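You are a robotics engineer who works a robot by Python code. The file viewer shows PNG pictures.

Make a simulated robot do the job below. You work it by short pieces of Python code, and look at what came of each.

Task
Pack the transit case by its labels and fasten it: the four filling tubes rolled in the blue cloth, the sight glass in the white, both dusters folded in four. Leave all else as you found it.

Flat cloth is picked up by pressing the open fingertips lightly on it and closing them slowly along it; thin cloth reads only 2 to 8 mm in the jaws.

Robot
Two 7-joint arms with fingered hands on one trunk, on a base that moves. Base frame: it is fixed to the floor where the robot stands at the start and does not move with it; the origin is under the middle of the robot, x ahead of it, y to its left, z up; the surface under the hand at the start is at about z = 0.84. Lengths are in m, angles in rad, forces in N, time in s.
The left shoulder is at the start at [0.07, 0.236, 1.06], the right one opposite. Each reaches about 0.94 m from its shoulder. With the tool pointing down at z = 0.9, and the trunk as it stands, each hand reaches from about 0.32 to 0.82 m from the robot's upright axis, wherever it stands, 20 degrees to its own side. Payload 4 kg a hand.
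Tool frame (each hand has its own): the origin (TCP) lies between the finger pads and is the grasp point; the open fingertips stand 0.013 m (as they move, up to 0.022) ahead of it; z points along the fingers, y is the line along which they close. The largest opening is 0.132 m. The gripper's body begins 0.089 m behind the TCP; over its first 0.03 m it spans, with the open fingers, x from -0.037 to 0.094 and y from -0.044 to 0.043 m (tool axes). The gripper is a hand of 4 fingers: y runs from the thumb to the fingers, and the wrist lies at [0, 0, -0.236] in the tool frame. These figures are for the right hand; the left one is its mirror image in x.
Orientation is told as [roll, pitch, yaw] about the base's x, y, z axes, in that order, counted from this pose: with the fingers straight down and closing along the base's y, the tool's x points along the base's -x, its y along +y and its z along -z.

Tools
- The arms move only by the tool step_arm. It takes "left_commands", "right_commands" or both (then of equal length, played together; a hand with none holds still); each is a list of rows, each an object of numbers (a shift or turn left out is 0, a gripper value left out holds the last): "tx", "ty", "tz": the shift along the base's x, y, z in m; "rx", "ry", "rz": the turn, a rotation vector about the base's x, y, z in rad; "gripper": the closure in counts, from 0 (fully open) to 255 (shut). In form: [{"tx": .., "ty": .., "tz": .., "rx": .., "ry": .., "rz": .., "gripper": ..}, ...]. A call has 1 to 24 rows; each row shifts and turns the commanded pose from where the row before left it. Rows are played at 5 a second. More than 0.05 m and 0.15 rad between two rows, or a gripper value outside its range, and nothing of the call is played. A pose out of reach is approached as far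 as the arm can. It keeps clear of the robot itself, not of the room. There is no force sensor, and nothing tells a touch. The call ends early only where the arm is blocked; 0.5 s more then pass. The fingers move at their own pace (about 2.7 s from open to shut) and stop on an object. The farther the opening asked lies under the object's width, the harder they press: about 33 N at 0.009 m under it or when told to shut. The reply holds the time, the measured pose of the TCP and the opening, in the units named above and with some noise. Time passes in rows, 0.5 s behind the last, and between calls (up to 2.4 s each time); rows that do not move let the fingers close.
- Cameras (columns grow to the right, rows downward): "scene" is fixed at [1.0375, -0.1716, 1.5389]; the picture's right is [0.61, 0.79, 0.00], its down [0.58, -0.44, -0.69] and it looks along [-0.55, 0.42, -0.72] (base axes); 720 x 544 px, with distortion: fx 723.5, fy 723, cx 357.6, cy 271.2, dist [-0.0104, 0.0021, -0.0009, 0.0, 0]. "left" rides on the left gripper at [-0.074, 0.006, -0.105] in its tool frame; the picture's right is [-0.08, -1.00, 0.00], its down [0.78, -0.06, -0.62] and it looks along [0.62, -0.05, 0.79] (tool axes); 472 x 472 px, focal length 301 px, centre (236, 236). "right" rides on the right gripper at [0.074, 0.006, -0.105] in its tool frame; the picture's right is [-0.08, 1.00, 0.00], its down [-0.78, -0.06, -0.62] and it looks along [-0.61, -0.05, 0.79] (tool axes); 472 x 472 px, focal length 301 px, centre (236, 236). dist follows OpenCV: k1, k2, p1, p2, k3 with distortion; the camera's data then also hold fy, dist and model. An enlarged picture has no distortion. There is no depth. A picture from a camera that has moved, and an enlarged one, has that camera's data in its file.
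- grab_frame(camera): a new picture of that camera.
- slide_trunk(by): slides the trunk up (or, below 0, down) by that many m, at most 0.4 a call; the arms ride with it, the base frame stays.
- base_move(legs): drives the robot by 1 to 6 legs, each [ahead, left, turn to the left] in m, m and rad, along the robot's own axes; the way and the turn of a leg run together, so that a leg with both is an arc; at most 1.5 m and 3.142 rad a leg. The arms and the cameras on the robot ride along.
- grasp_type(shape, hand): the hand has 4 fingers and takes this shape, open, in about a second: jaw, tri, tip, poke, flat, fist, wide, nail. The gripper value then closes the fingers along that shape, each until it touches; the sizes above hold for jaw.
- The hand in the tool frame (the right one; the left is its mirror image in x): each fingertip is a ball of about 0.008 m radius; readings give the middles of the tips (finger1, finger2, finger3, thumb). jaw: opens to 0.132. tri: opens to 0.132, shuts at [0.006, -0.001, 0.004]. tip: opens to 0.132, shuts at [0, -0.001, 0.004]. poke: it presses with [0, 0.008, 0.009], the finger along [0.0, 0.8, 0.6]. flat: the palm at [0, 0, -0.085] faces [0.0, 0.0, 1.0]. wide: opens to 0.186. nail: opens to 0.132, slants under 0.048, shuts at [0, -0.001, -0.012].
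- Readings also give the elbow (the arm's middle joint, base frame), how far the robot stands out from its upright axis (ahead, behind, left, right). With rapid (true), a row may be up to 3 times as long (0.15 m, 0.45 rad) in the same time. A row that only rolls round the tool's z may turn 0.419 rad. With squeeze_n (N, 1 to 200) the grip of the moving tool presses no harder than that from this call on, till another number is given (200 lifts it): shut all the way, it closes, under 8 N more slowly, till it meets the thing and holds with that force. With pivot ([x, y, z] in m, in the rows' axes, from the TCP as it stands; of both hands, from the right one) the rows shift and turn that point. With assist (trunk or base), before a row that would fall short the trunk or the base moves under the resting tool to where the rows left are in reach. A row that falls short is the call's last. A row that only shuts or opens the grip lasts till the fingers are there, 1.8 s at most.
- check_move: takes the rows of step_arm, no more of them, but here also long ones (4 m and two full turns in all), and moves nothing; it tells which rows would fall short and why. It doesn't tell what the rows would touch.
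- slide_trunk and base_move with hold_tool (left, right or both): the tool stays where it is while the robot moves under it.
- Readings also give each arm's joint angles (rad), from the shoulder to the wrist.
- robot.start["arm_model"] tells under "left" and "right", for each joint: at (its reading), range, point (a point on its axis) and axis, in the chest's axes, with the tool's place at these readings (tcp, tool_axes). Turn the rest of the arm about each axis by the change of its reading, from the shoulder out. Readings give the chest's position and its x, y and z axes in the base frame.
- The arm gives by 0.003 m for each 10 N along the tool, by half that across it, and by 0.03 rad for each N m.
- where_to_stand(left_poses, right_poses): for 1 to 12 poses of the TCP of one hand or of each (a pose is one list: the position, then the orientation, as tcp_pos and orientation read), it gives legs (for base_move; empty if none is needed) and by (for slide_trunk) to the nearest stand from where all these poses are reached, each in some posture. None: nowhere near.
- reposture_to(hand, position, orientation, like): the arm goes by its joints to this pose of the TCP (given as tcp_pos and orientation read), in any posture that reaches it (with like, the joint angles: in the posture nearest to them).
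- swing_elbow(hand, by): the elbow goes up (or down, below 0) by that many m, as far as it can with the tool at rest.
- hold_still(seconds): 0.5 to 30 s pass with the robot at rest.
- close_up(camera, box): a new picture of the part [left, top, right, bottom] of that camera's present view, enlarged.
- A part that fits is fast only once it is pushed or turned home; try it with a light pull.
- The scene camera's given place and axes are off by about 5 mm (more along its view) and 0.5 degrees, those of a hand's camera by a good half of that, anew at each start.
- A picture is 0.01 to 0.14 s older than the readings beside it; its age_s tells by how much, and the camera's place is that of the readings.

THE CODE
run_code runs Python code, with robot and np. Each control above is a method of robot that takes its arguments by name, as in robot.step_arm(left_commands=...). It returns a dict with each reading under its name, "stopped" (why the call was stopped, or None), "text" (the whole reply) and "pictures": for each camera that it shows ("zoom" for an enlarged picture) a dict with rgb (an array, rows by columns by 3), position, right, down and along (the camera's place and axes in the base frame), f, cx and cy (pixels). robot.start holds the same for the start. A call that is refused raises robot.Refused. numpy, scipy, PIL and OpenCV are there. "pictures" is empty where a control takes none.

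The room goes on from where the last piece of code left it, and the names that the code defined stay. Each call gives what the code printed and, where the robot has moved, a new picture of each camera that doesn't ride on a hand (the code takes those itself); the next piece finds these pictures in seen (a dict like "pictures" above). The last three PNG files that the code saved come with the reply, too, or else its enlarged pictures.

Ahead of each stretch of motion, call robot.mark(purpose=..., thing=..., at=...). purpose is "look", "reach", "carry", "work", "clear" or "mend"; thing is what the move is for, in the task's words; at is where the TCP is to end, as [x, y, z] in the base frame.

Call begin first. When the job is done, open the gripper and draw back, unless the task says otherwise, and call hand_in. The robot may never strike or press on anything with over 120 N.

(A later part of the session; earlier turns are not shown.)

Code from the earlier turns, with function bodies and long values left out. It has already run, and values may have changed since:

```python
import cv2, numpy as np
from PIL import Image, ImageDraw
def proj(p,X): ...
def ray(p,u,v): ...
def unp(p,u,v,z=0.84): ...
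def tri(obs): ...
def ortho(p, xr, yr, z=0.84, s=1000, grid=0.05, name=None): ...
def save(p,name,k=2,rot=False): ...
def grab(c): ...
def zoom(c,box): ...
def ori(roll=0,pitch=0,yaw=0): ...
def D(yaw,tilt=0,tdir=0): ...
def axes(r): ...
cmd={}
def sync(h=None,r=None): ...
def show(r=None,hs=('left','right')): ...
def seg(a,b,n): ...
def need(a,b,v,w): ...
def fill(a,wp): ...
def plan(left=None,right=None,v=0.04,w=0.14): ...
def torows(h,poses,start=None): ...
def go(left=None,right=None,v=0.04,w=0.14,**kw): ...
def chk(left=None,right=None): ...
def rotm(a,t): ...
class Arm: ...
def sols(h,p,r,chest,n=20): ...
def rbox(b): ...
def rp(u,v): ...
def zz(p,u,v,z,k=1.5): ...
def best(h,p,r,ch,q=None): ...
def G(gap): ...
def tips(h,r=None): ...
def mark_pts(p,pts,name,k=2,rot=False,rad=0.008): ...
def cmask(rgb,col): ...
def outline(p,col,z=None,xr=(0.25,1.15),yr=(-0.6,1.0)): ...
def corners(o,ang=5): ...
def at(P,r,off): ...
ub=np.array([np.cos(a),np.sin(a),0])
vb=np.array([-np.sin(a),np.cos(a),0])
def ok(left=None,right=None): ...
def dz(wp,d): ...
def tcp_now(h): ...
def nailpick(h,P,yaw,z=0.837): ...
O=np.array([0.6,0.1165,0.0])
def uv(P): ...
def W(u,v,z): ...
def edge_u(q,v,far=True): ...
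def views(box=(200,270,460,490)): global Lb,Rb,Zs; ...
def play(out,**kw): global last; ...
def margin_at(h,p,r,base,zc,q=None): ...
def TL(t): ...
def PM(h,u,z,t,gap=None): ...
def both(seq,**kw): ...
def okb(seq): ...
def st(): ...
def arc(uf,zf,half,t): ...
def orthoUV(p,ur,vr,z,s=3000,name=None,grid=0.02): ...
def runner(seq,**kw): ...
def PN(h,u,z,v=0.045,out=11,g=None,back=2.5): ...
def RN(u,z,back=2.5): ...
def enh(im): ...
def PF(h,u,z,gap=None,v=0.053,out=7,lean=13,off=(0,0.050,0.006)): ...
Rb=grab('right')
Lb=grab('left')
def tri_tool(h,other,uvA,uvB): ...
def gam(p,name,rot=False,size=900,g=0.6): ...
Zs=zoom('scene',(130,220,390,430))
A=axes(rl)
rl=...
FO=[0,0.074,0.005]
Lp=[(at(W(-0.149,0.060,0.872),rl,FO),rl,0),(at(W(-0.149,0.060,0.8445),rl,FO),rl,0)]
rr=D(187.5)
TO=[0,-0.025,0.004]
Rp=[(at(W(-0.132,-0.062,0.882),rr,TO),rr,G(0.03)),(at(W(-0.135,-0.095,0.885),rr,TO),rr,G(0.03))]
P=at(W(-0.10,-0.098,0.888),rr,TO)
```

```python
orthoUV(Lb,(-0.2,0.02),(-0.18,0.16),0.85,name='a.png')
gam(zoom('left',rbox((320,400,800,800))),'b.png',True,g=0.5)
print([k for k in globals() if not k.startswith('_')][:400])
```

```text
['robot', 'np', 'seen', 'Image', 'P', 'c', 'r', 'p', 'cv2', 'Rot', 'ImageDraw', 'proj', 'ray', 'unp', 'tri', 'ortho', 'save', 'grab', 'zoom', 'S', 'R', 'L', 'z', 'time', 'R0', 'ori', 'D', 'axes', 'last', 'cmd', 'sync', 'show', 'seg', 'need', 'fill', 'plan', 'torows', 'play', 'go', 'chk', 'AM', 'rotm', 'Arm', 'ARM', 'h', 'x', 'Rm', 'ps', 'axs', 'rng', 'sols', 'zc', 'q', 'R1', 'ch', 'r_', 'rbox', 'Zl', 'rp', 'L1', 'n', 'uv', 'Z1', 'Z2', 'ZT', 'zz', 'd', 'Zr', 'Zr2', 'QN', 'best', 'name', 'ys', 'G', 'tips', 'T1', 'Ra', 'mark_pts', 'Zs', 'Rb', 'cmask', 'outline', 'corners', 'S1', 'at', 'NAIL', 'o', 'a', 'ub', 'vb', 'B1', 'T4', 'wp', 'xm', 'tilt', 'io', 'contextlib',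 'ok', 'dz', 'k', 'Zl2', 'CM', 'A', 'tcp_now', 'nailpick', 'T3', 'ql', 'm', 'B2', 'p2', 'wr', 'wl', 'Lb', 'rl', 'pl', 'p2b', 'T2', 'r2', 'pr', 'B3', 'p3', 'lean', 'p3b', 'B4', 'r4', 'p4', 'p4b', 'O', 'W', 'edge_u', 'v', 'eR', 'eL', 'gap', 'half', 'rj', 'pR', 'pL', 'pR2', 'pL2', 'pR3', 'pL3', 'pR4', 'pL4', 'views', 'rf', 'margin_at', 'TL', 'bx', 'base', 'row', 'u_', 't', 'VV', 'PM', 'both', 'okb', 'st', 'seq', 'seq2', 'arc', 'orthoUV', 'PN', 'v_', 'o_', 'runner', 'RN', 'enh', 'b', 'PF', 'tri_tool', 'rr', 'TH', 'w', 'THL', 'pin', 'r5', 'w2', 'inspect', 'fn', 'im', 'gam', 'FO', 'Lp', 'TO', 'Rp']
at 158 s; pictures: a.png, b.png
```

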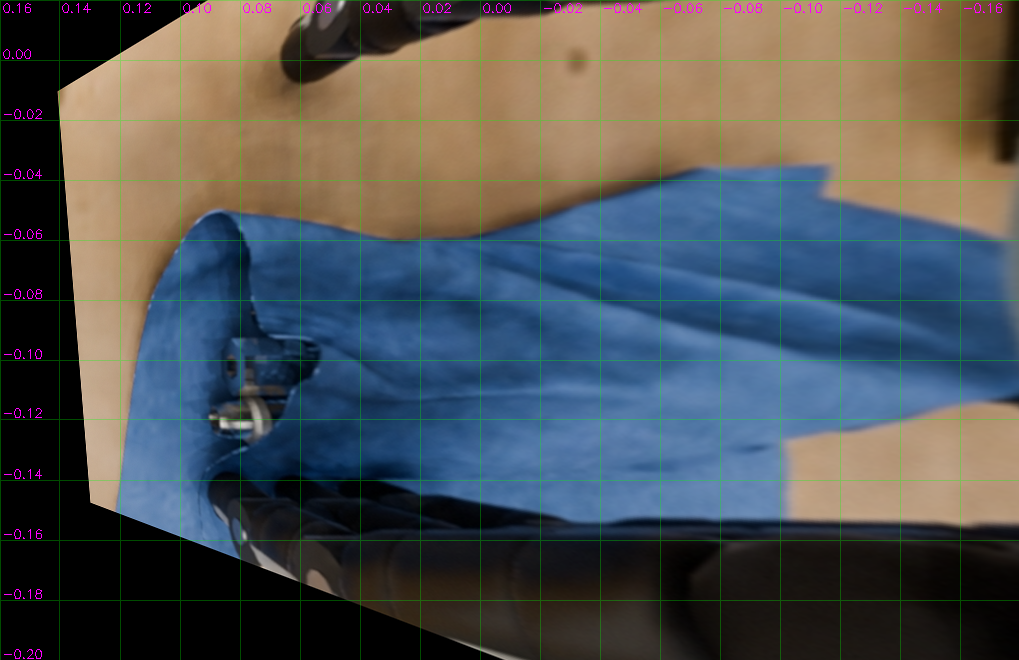

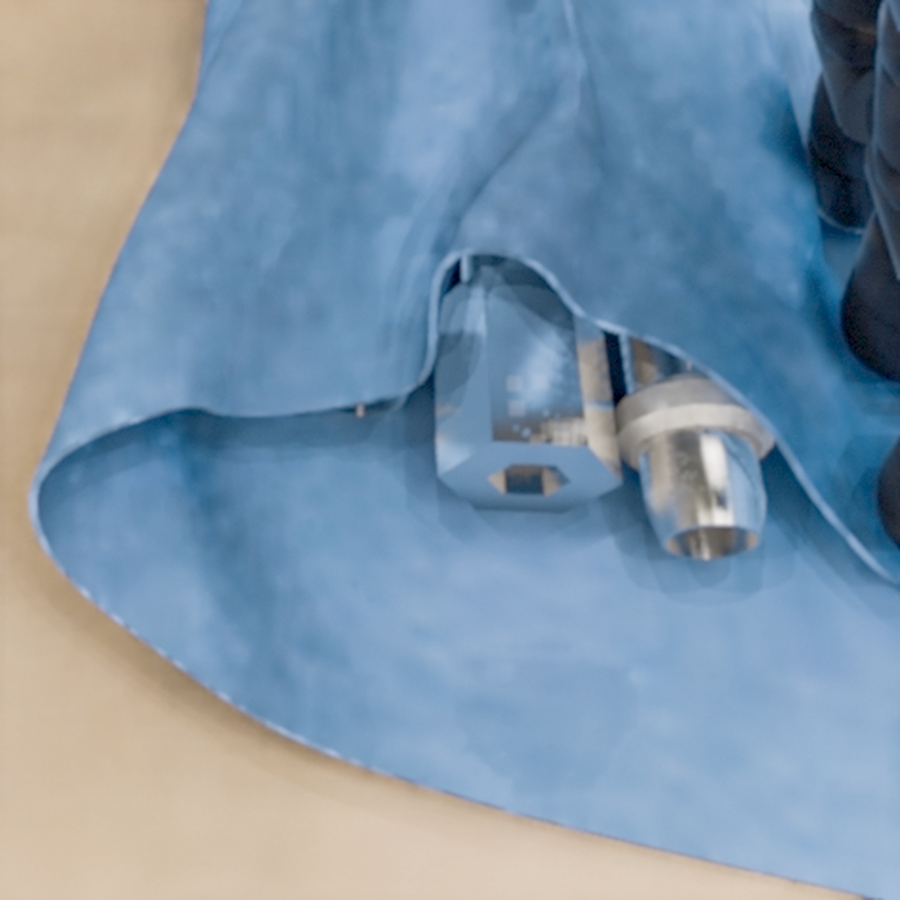

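```python
rA=D(97.5,40,-82.5)
Lq=[(cmd['left'][0]+[0,0,0.035],None,None),(W(-0.075,0.045,0.915),rA,G(0.06)),(W(-0.075,-0.02,0.892),rA,None)]
Rq=[(at(W(-0.09,-0.07,0.895),rr,TO),rr,None),(at(W(-0.075,-0.058,0.925),rr,TO),rr,None),(None,None,None)]
print(ok(Lq[:2],Rq[:2])); print(ok(Lq,Rq))
r=chk(Lq,Rq)
```

```text
True
True
every row is in reach
left fingertips at the last pose, as now bent (base frame): [[0.455, 0.092, 0.875], [0.456, 0.074, 0.889], [0.458, 0.056, 0.903], [0.604, 0.094, 0.89]]
right fingertips at the last pose, as now bent (base frame): [[0.562, 0.006, 0.924], [0.539, 0.003, 0.924], [0.516, 0.001, 0.924], [0.533, 0.051, 0.925]]
at 158 s; pictures: scene
```

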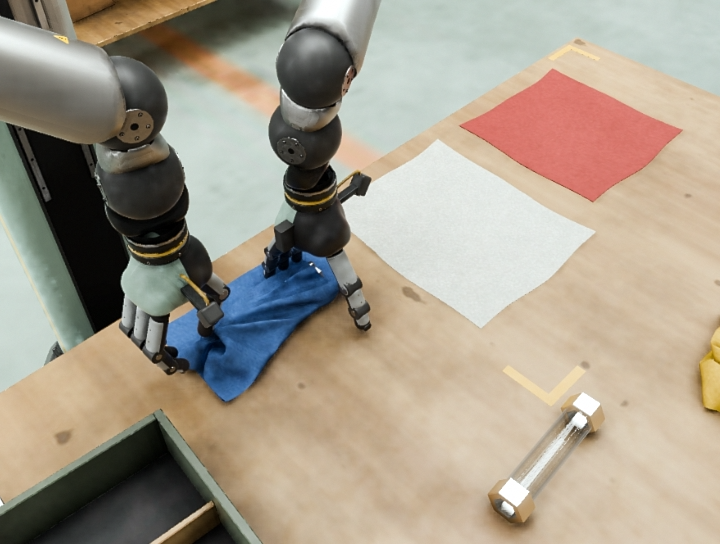

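```python
robot.mark(purpose='mend',thing='blue cloth',at=list(Lq[1][0]))
go(left=[(None,None,None)]+Lq[:2],right=[Rq[0],(None,None,None),Rq[1]],v=[0.012,0.02,0.015],w=0.1)
show(); print(uv(tips('right')),tips('right')[:,2]); print(uv(tips('left')),tips('left')[:,2])
views((130,220,390,430))
```

```text
t 161.5 stopped None
  left [0.52   0.1509 0.9171] [-0.1 39.9 97.3] gap 0.0598 err [ 0.0002 -0.0004  0.0021] q [1.182, 0.724, -1.667, 1.616, -0.71, 0.171, -0.757]
  right [0.5365 0.0249 0.9298] [  -0.1   -0.1 -172.7] gap 0.0305 err [0.     0.0005 0.0008] q [1.641, 0.269, -2.107, 1.6, -1.047, 0.052, -1.812]
[[-0.0522 -0.106 ]
 [-0.0756 -0.1054]
 [-0.0979 -0.104 ]
 [-0.0739 -0.0573]] [0.9242 0.9253 0.9247 0.9271]
[[-0.1128  0.0584]
 [-0.1129  0.0417]
 [-0.1136  0.0229]
 [-0.0362  0.0424]] [0.8987 0.9125 0.9276 0.9143]
at 162 s; pictures: scene, r.png, l.png, z.png
```

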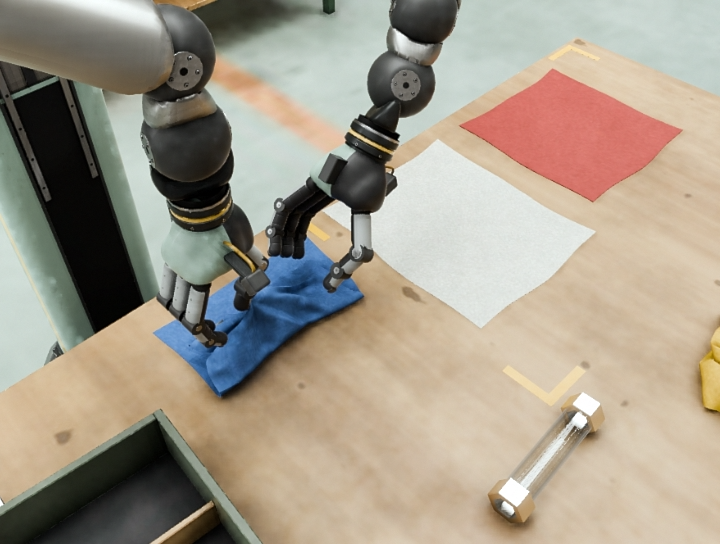

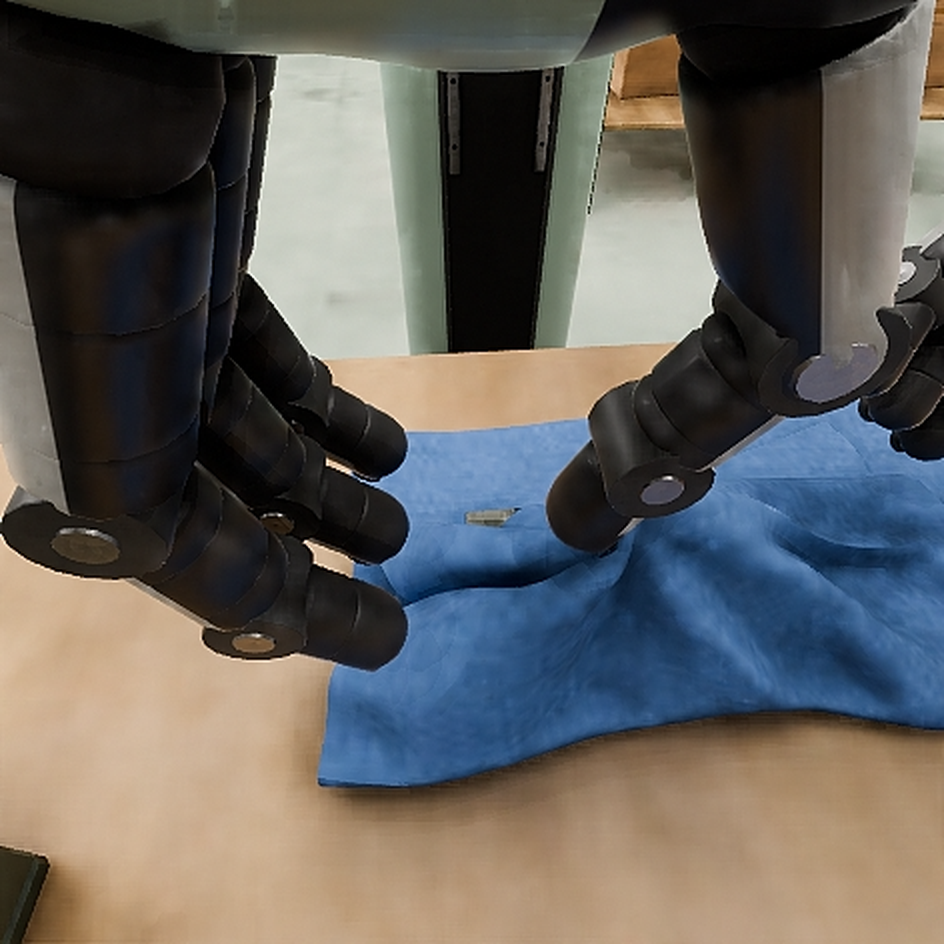

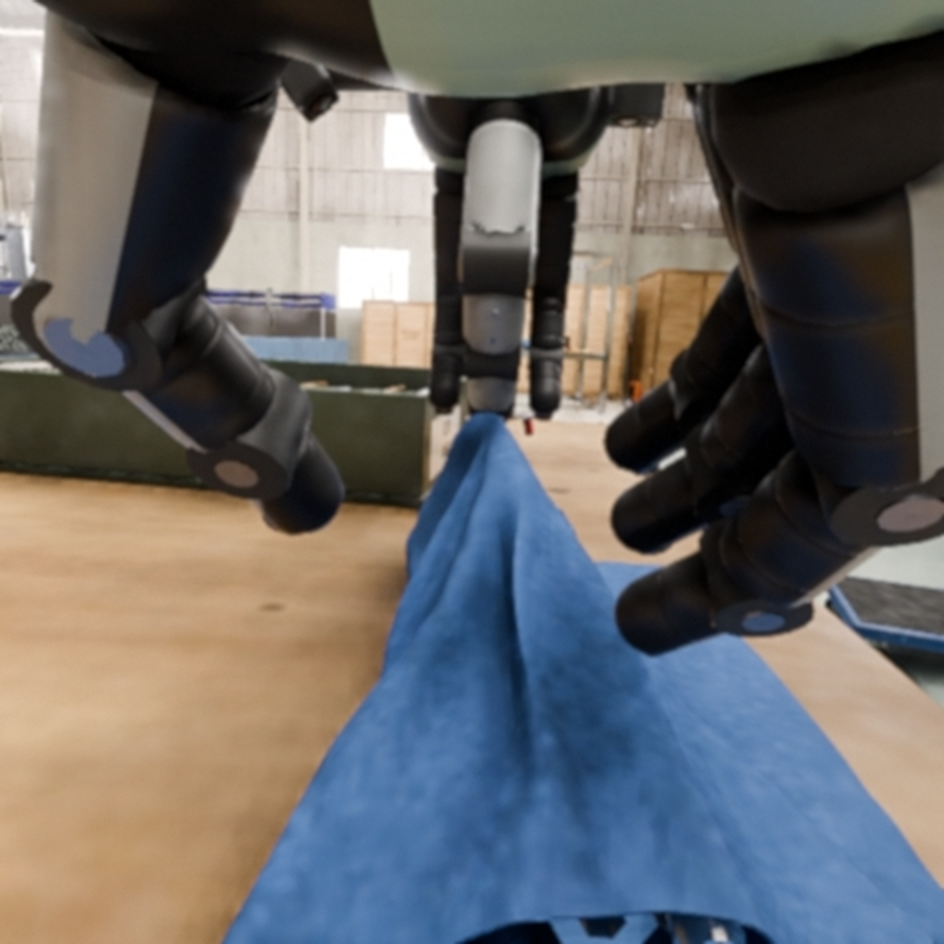

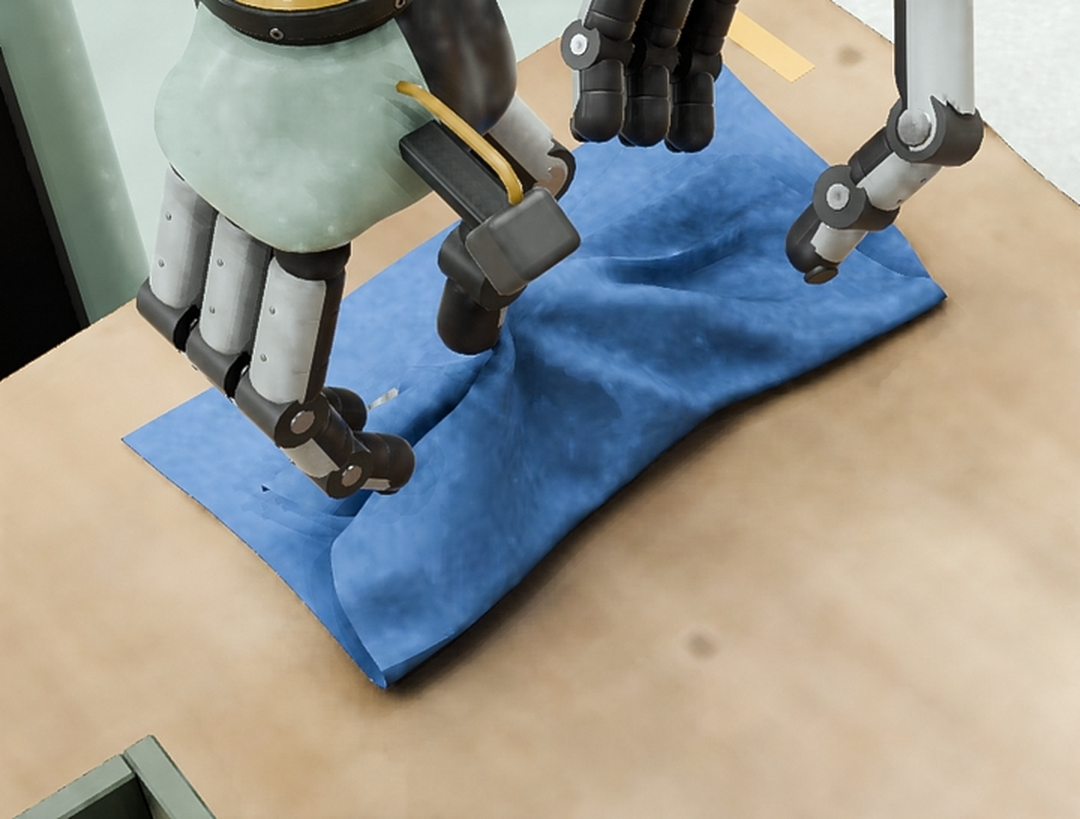

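```python
def planeVZ(p,u,vr,zr,s=4000,name=None,grid=0.02):
    H=int((zr[1]-zr[0])*s);Wd=int((vr[1]-vr[0])*s)
    zs=zr[1]-(np.arange(H)+.5)/s; vs=vr[0]+(np.arange(Wd)+.5)/s
    X=O+u*ub+vs[None,:,None]*vb+zs[:,None,None]*np.array([0,0,1.])
    m=proj(p,X).astype(np.float32); im=cv2.remap(p['rgb'],m[...,0]-0.5,m[...,1]-0.5,cv2.INTER_CUBIC)
    im=np.clip((im/255.)**0.7*255,0,255).astype(np.uint8)
    ov=im.copy(); Z=np.arange(np.ceil(zr[0]/grid),np.floor(zr[1]/grid)+1)*grid; V=np.arange(np.ceil(vr[0]/grid),np.floor(vr[1]/grid)+1)*grid
    for x in Z: r=int((zr[1]-x)*s); cv2.line(ov,(0,r),(Wd,r),(0,255,0),1)
    for y in V: c=int((y-vr[0])*s); cv2.line(ov,(c,0),(c,H),(0,255,0),1)
    im=cv2.addWeighted(ov,0.3,im,0.7,0)
    for x in Z: cv2.putText(im,'%.2f'%x,(2,int((zr[1]-x)*s)-2),0,0.45,(255,0,255),1)
    for y in V: cv2.putText(im,'%.2f'%y,(int((y-vr[0])*s)+2,12),0,0.45,(255,0,255),1)
    if name: Image.fromarray(im).save(name)
planeVZ(Rb,-0.077,(-0.13,0.1),(0.82,0.97),name='a.png')
planeVZ(Zs,-0.077,(-0.13,0.1),(0.82,0.97),name='b.png')
for P_ in [W(-0.077,-0.05,0.917),W(-0.077,-0.04,0.89),W(-0.077,-0.03,0.885),W(-0.077,-0.02,0.88)]:
    print(944-2*proj(Lb,P_))
```

```text
[496.0079 433.1489]
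[491.2279 511.282 ]
[489.6252 533.0124]
[487.8824 556.6415]
at 162 s; pictures: a.png, b.png
```

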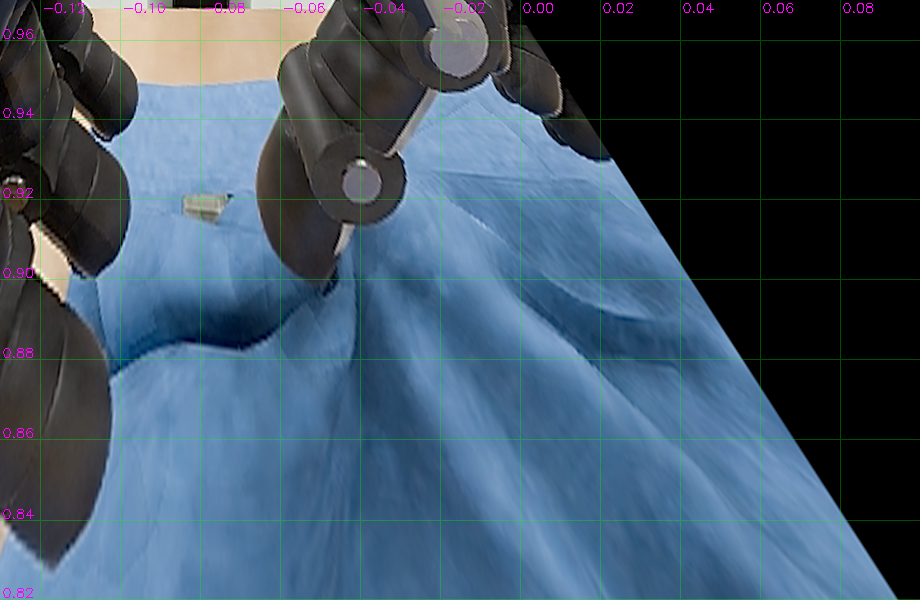

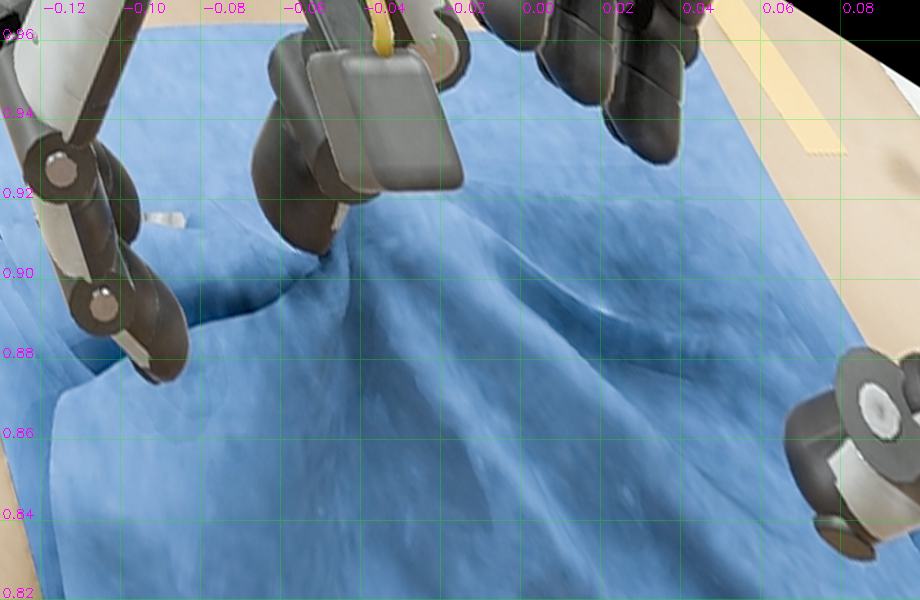

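```python
P=W(-0.076,-0.019,0.889)
robot.mark(purpose='mend',thing='blue cloth',at=list(P))
go(left=[(P,rA,G(0.05))],v=0.012,squeeze_n=40)
go(left=[(P,rA,255)])
show(); print(uv(tips('left')),tips('left')[:,2])
views((130,220,390,430))
```

```text
t 164.7 stopped None
  left [0.5278 0.0869 0.8899] [-0.1 39.9 97.5] gap 0.0201 err [ 0.0007 -0.0008  0.0009] q [1.14, 0.567, -1.681, 1.532, -0.665, 0.101, -0.723]
  right [0.5365 0.0247 0.9298] [  -0.1   -0.1 -172.7] gap 0.0305 err [0.     0.0003 0.0008] q [1.642, 0.269, -2.107, 1.6, -1.049, 0.052, -1.812]
[[-0.0937 -0.0055]
 [-0.0935 -0.0234]
 [-0.0939 -0.0404]
 [-0.0548 -0.0224]] [0.8713 0.8859 0.9005 0.8865]
at 166 s; pictures: scene, r.png, l.png, z.png
```

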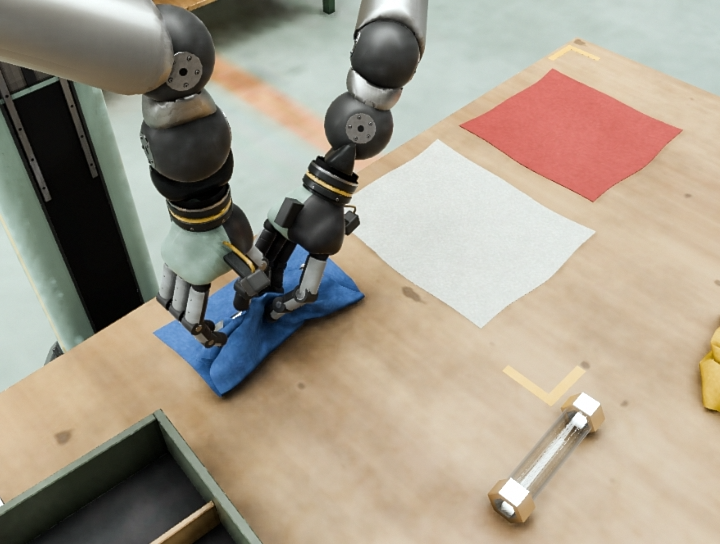

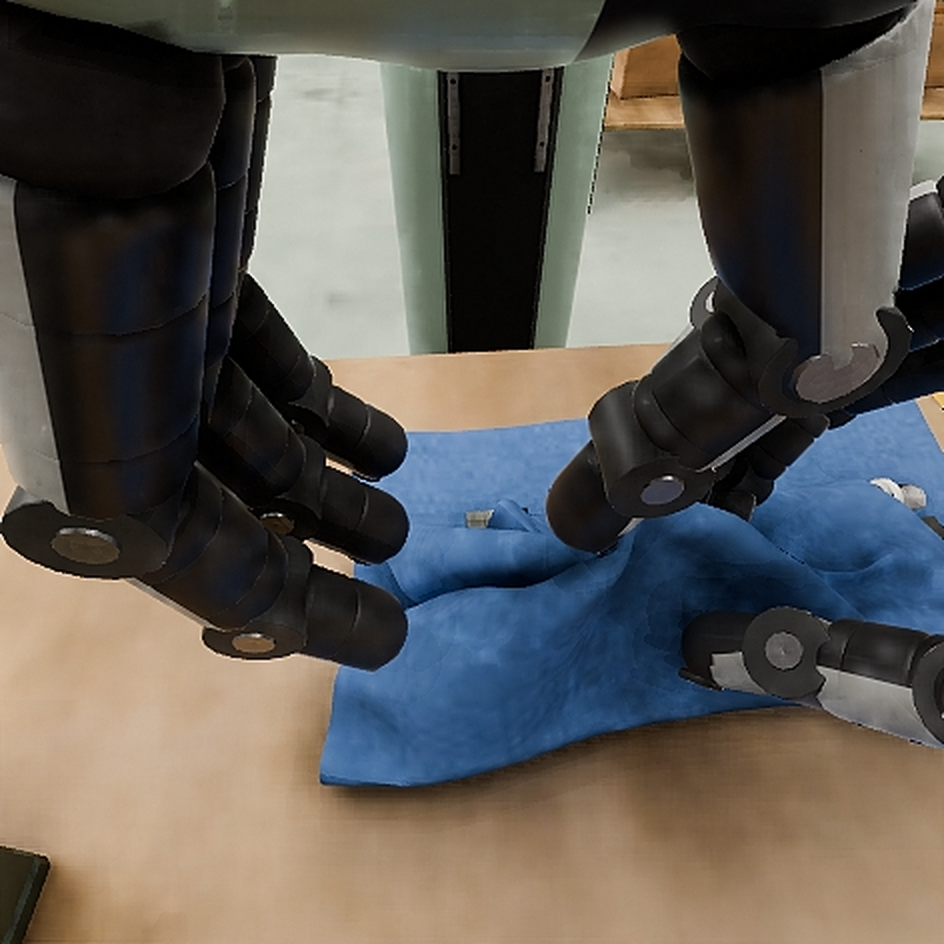

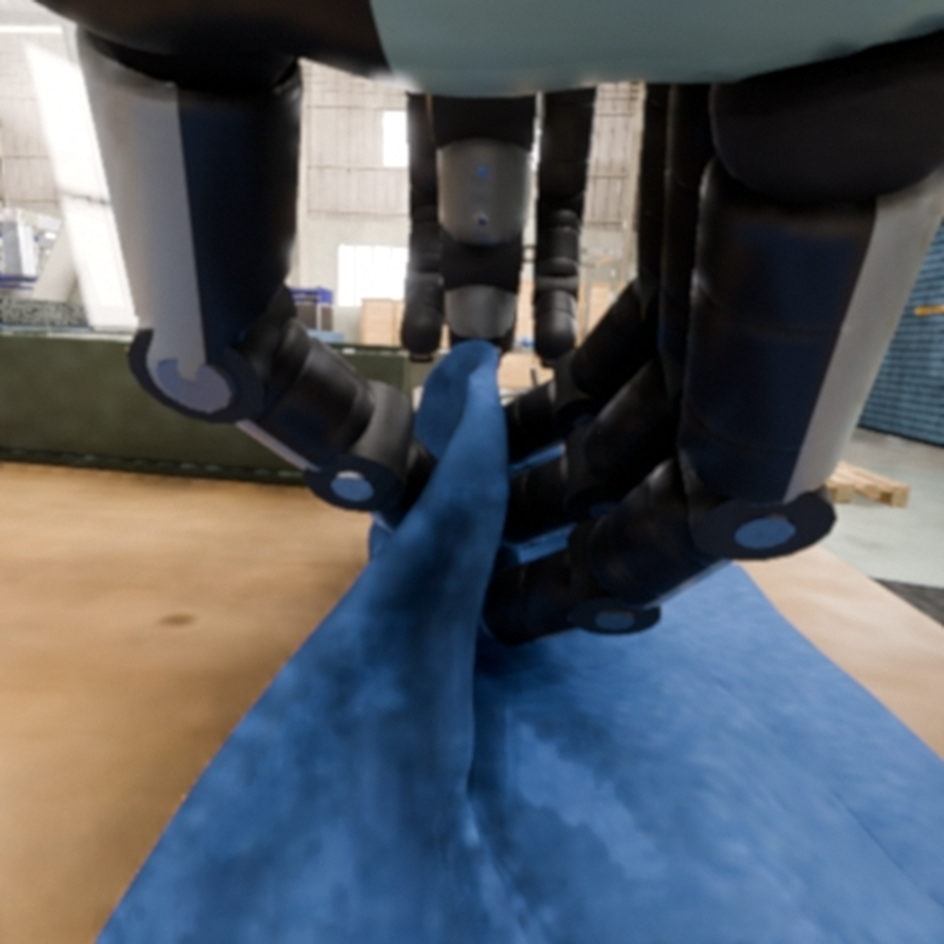

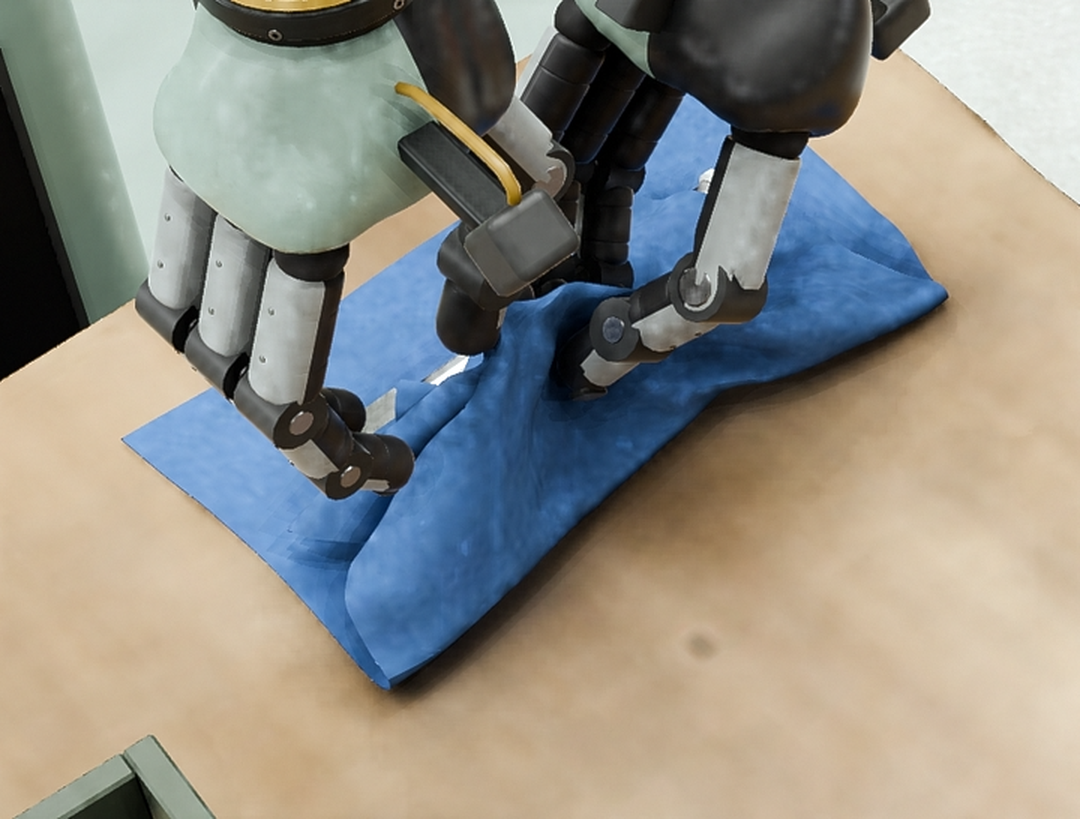

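```python
PL=cmd['left'][0]+0.014*vb+[0,0,0.006]; PR=cmd['right'][0]-0.030*vb+[0,0,-0.006]
robot.mark(purpose='mend',thing='blue cloth',at=list(PR))
go(left=[(PL,None,None)],right=[(PR,None,None)],v=0.005)
show(); print(uv(tips('left')),tips('left')[:,2]); print(uv(tips('right')),tips('right')[:,2])
views((130,220,390,430))
```

```text
t 167.9 stopped None
  left [0.5247 0.0993 0.8953] [ 0.1 39.9 97.7] gap 0.0 err [-0.0006 -0.0023  0.0003] q [1.145, 0.604, -1.676, 1.559, -0.67, 0.106, -0.723]
  right [ 0.5417 -0.0028  0.9225] [  -0.1   -0.1 -172.7] gap 0.0306 err [ 0.0013  0.0025 -0.0005] q [1.642, 0.335, -2.129, 1.627, -1.028, 0.037, -1.855]
[[-0.0618  0.0119]
 [-0.0935 -0.0134]
 [-0.0612 -0.0223]
 [-0.0831 -0.0065]] [0.8831 0.8881 0.9125 0.8965]
[[-0.0507 -0.1342]
 [-0.0736 -0.1331]
 [-0.0964 -0.1322]
 [-0.0724 -0.0855]] [0.9169 0.9173 0.9174 0.9198]
at 168 s; pictures: scene, r.png, l.png, z.png
```

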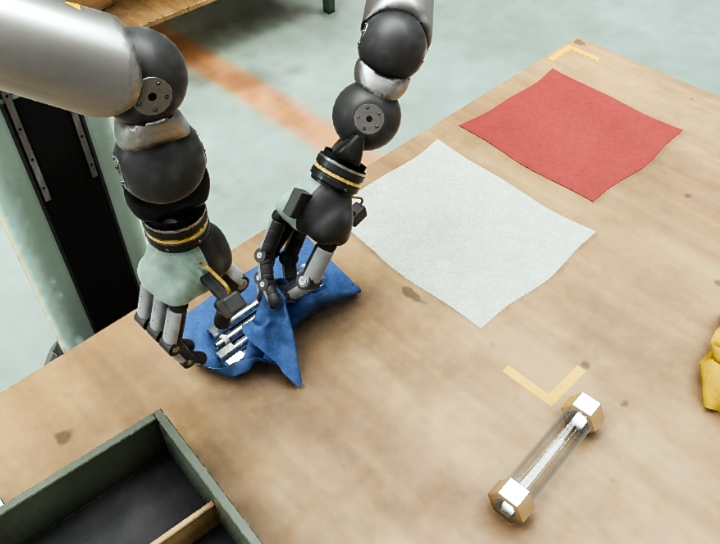

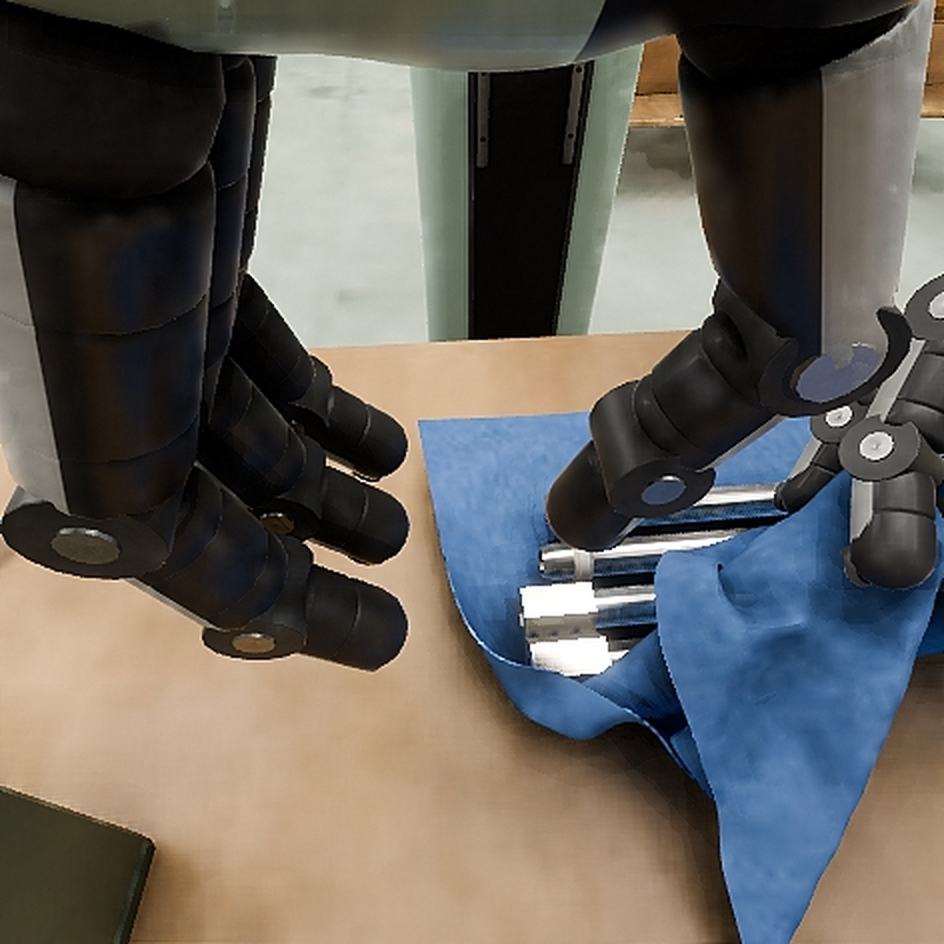

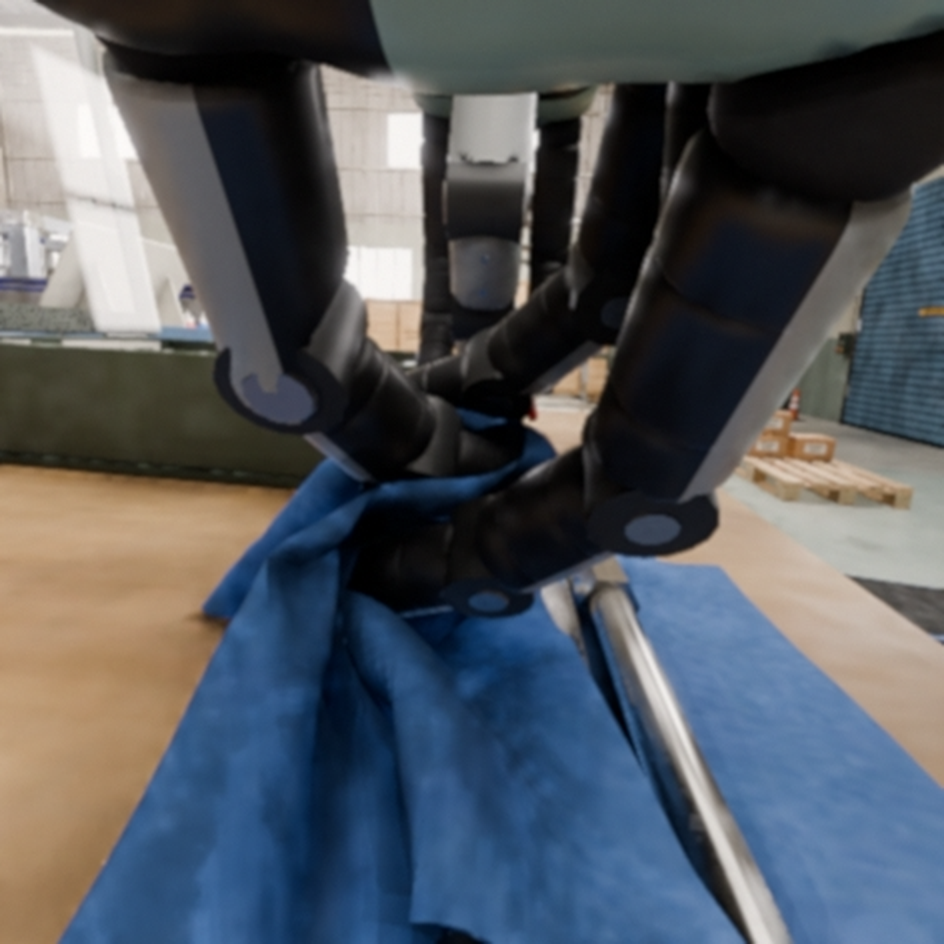

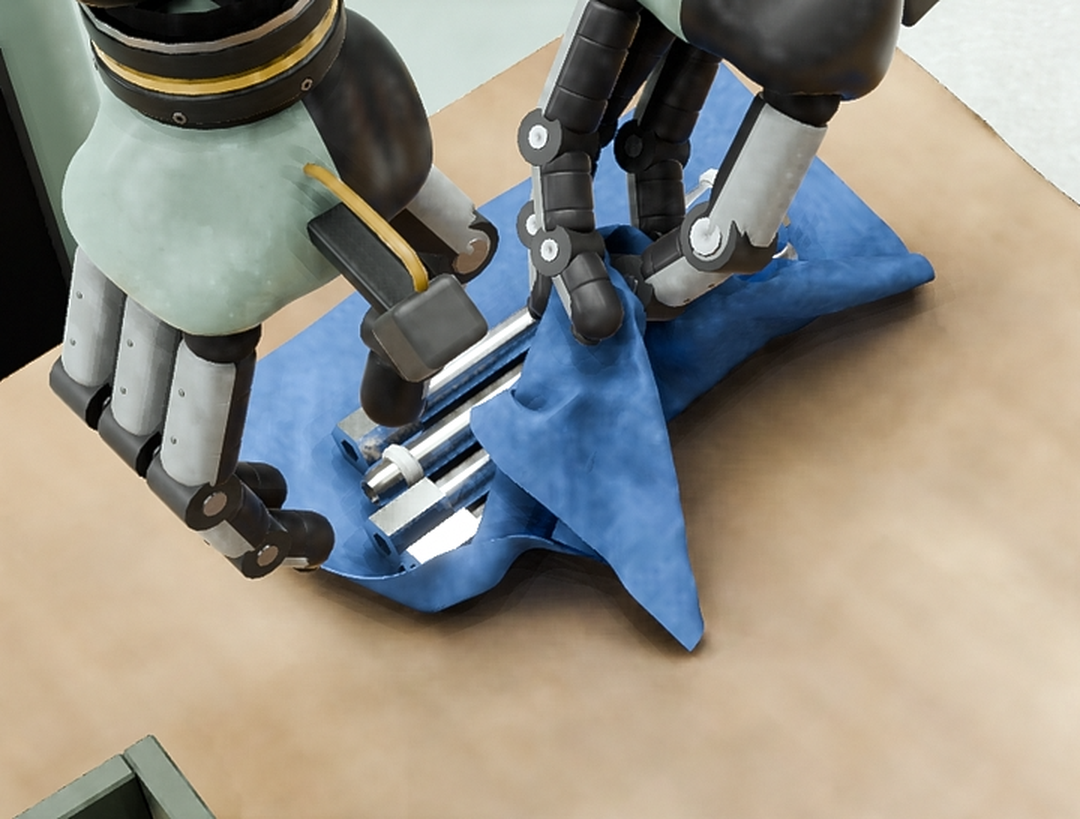

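```python
Lq=[(W(-0.03,-0.005,0.897),D(97.5,20,-82.5),None),(W(0.042,-0.005,0.872),D(97.5),None)]
Rq=[(W(-0.11,-0.135,0.93),rr,None),(W(-0.17,-0.135,0.915),rr,G(0.03))]
print(ok(Lq,Rq))
robot.mark(purpose='mend',thing='blue cloth',at=list(Lq[1][0]))
go(left=Lq,right=Rq,v=0.012,w=0.08,squeeze_n=15)
show(); print(uv(tips('left')),tips('left')[:,2])
views((130,220,450,460))
```

```text
True
t 171.4 stopped None
  left [0.6445 0.1153 0.8721] [-0.3 -0.3 97.6] gap 0.0 err [ 0.0022 -0.0017  0.0001] q [1.33, -0.26, -2.073, 0.391, -1.169, 0.291, -0.796]
  right [ 0.4508 -0.0395  0.9152] [  -0.1   -0.1 -172.7] gap 0.0306 err [0.0017 0.     0.0002] q [1.641, 0.457, -2.164, 1.974, -1.019, -0.154, -1.684]
[[ 0.051   0.0162]
 [ 0.0275 -0.007 ]
 [ 0.0528 -0.0292]
 [ 0.0378 -0.0066]] [0.8708 0.8614 0.8711 0.8742]
at 172 s; pictures: scene, r.png, l.png, z.png
```

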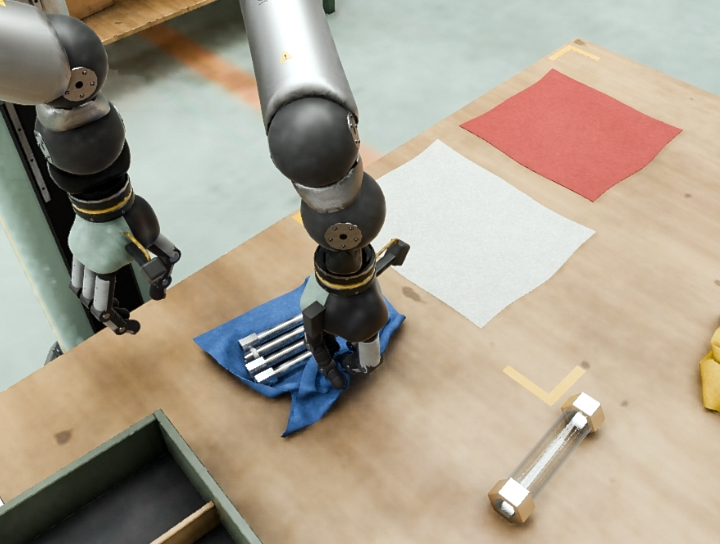

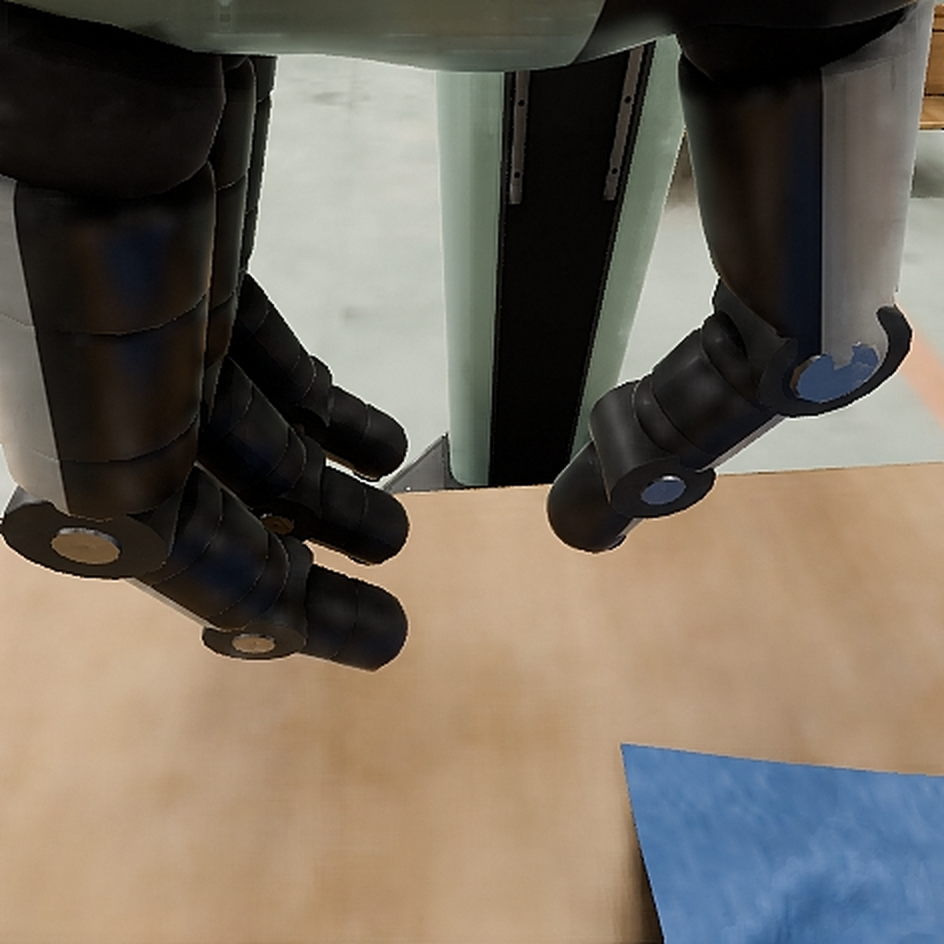

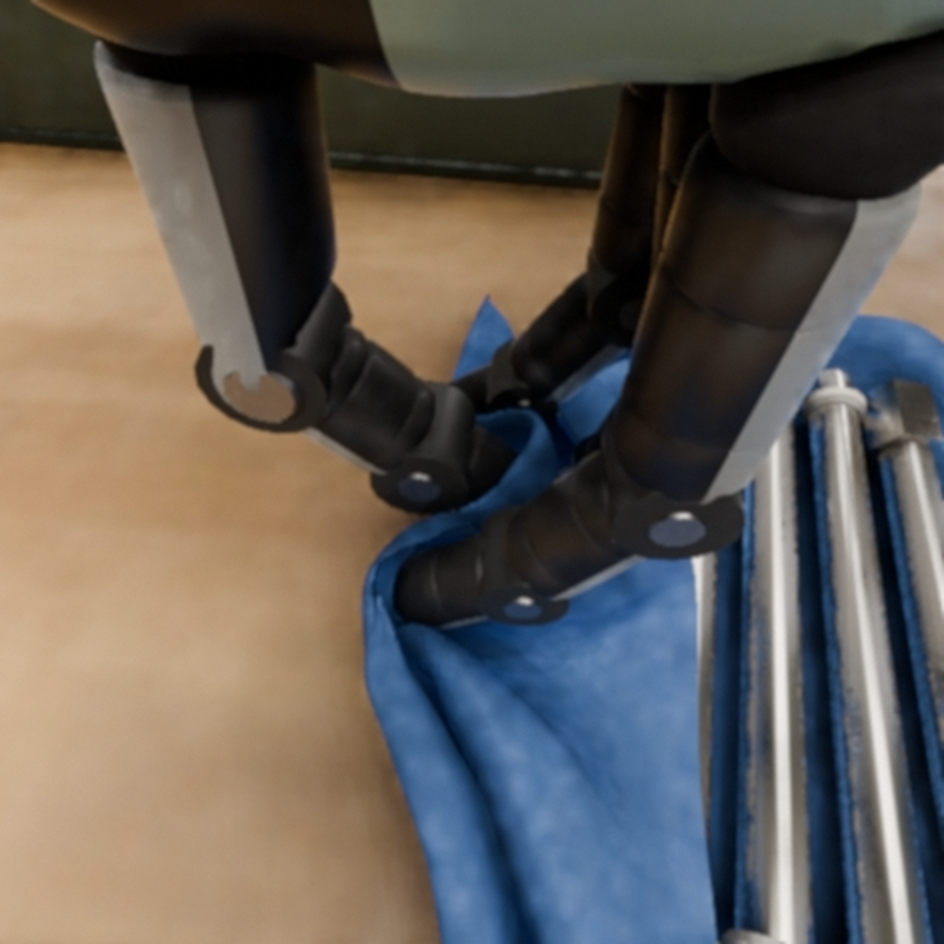

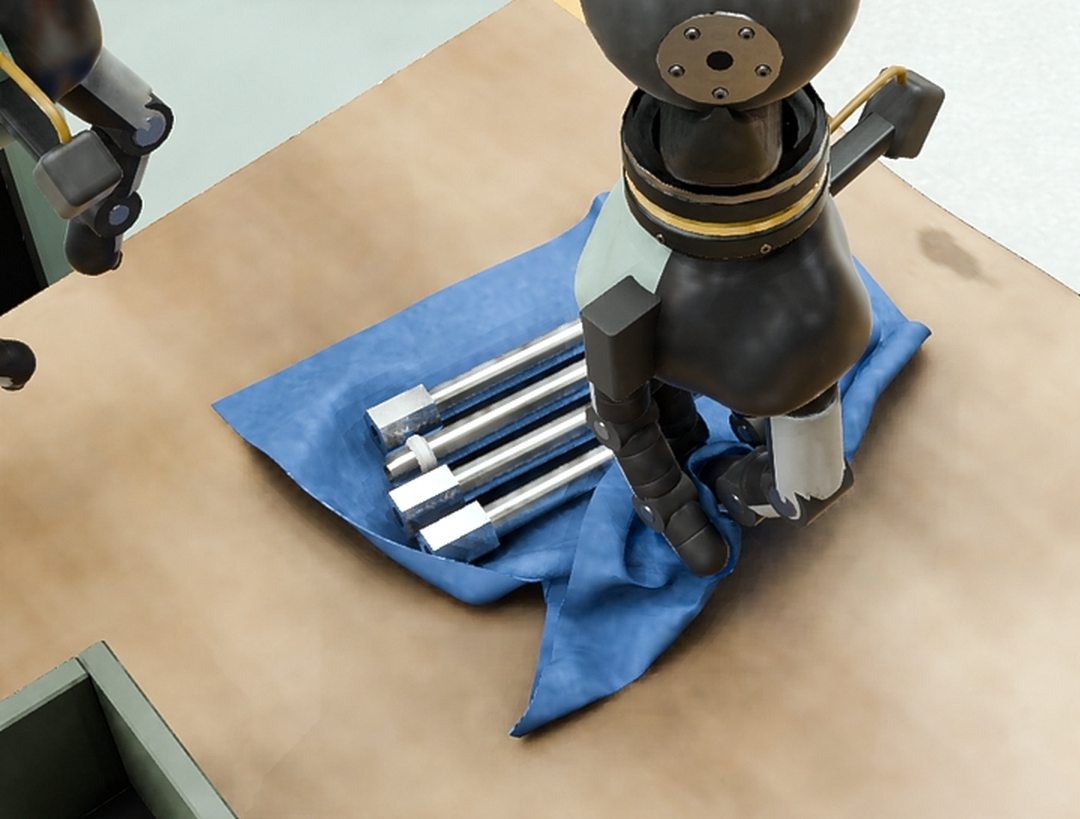

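```python
P1=cmd['left'][0]+[0,0,0.004]
robot.mark(purpose='clear',thing='blue cloth',at=list(W(0.0,0.12,0.95)))
go(left=[(P1,None,G(0.035))],squeeze_n=20)
go(left=[(P1+[0,0,0.03],None,None)],v=0.012)
show(); print(uv(tips('left')),tips('left')[:,2])
views((130,220,450,460))
```

```text
t 174.4 stopped None
  left [0.6418 0.1162 0.9072] [ 0.1 -0.1 97.7] gap 0.0354 err [-0.0005 -0.0008  0.0012] q [1.408, -0.147, -1.944, 0.616, -1.23, 0.182, -0.742]
  right [ 0.4509 -0.0396  0.9151] [  -0.2   -0.1 -172.7] gap 0.0306 err [ 0.0018 -0.0001  0.0001] q [1.641, 0.457, -2.164, 1.974, -1.019, -0.154, -1.684]
[[ 0.0151  0.0176]
 [ 0.0154 -0.0053]
 [ 0.0164 -0.0287]
 [ 0.0686 -0.0056]] [0.9017 0.9022 0.9021 0.9035]
at 174 s; pictures: scene, r.png, l.png, z.png
```

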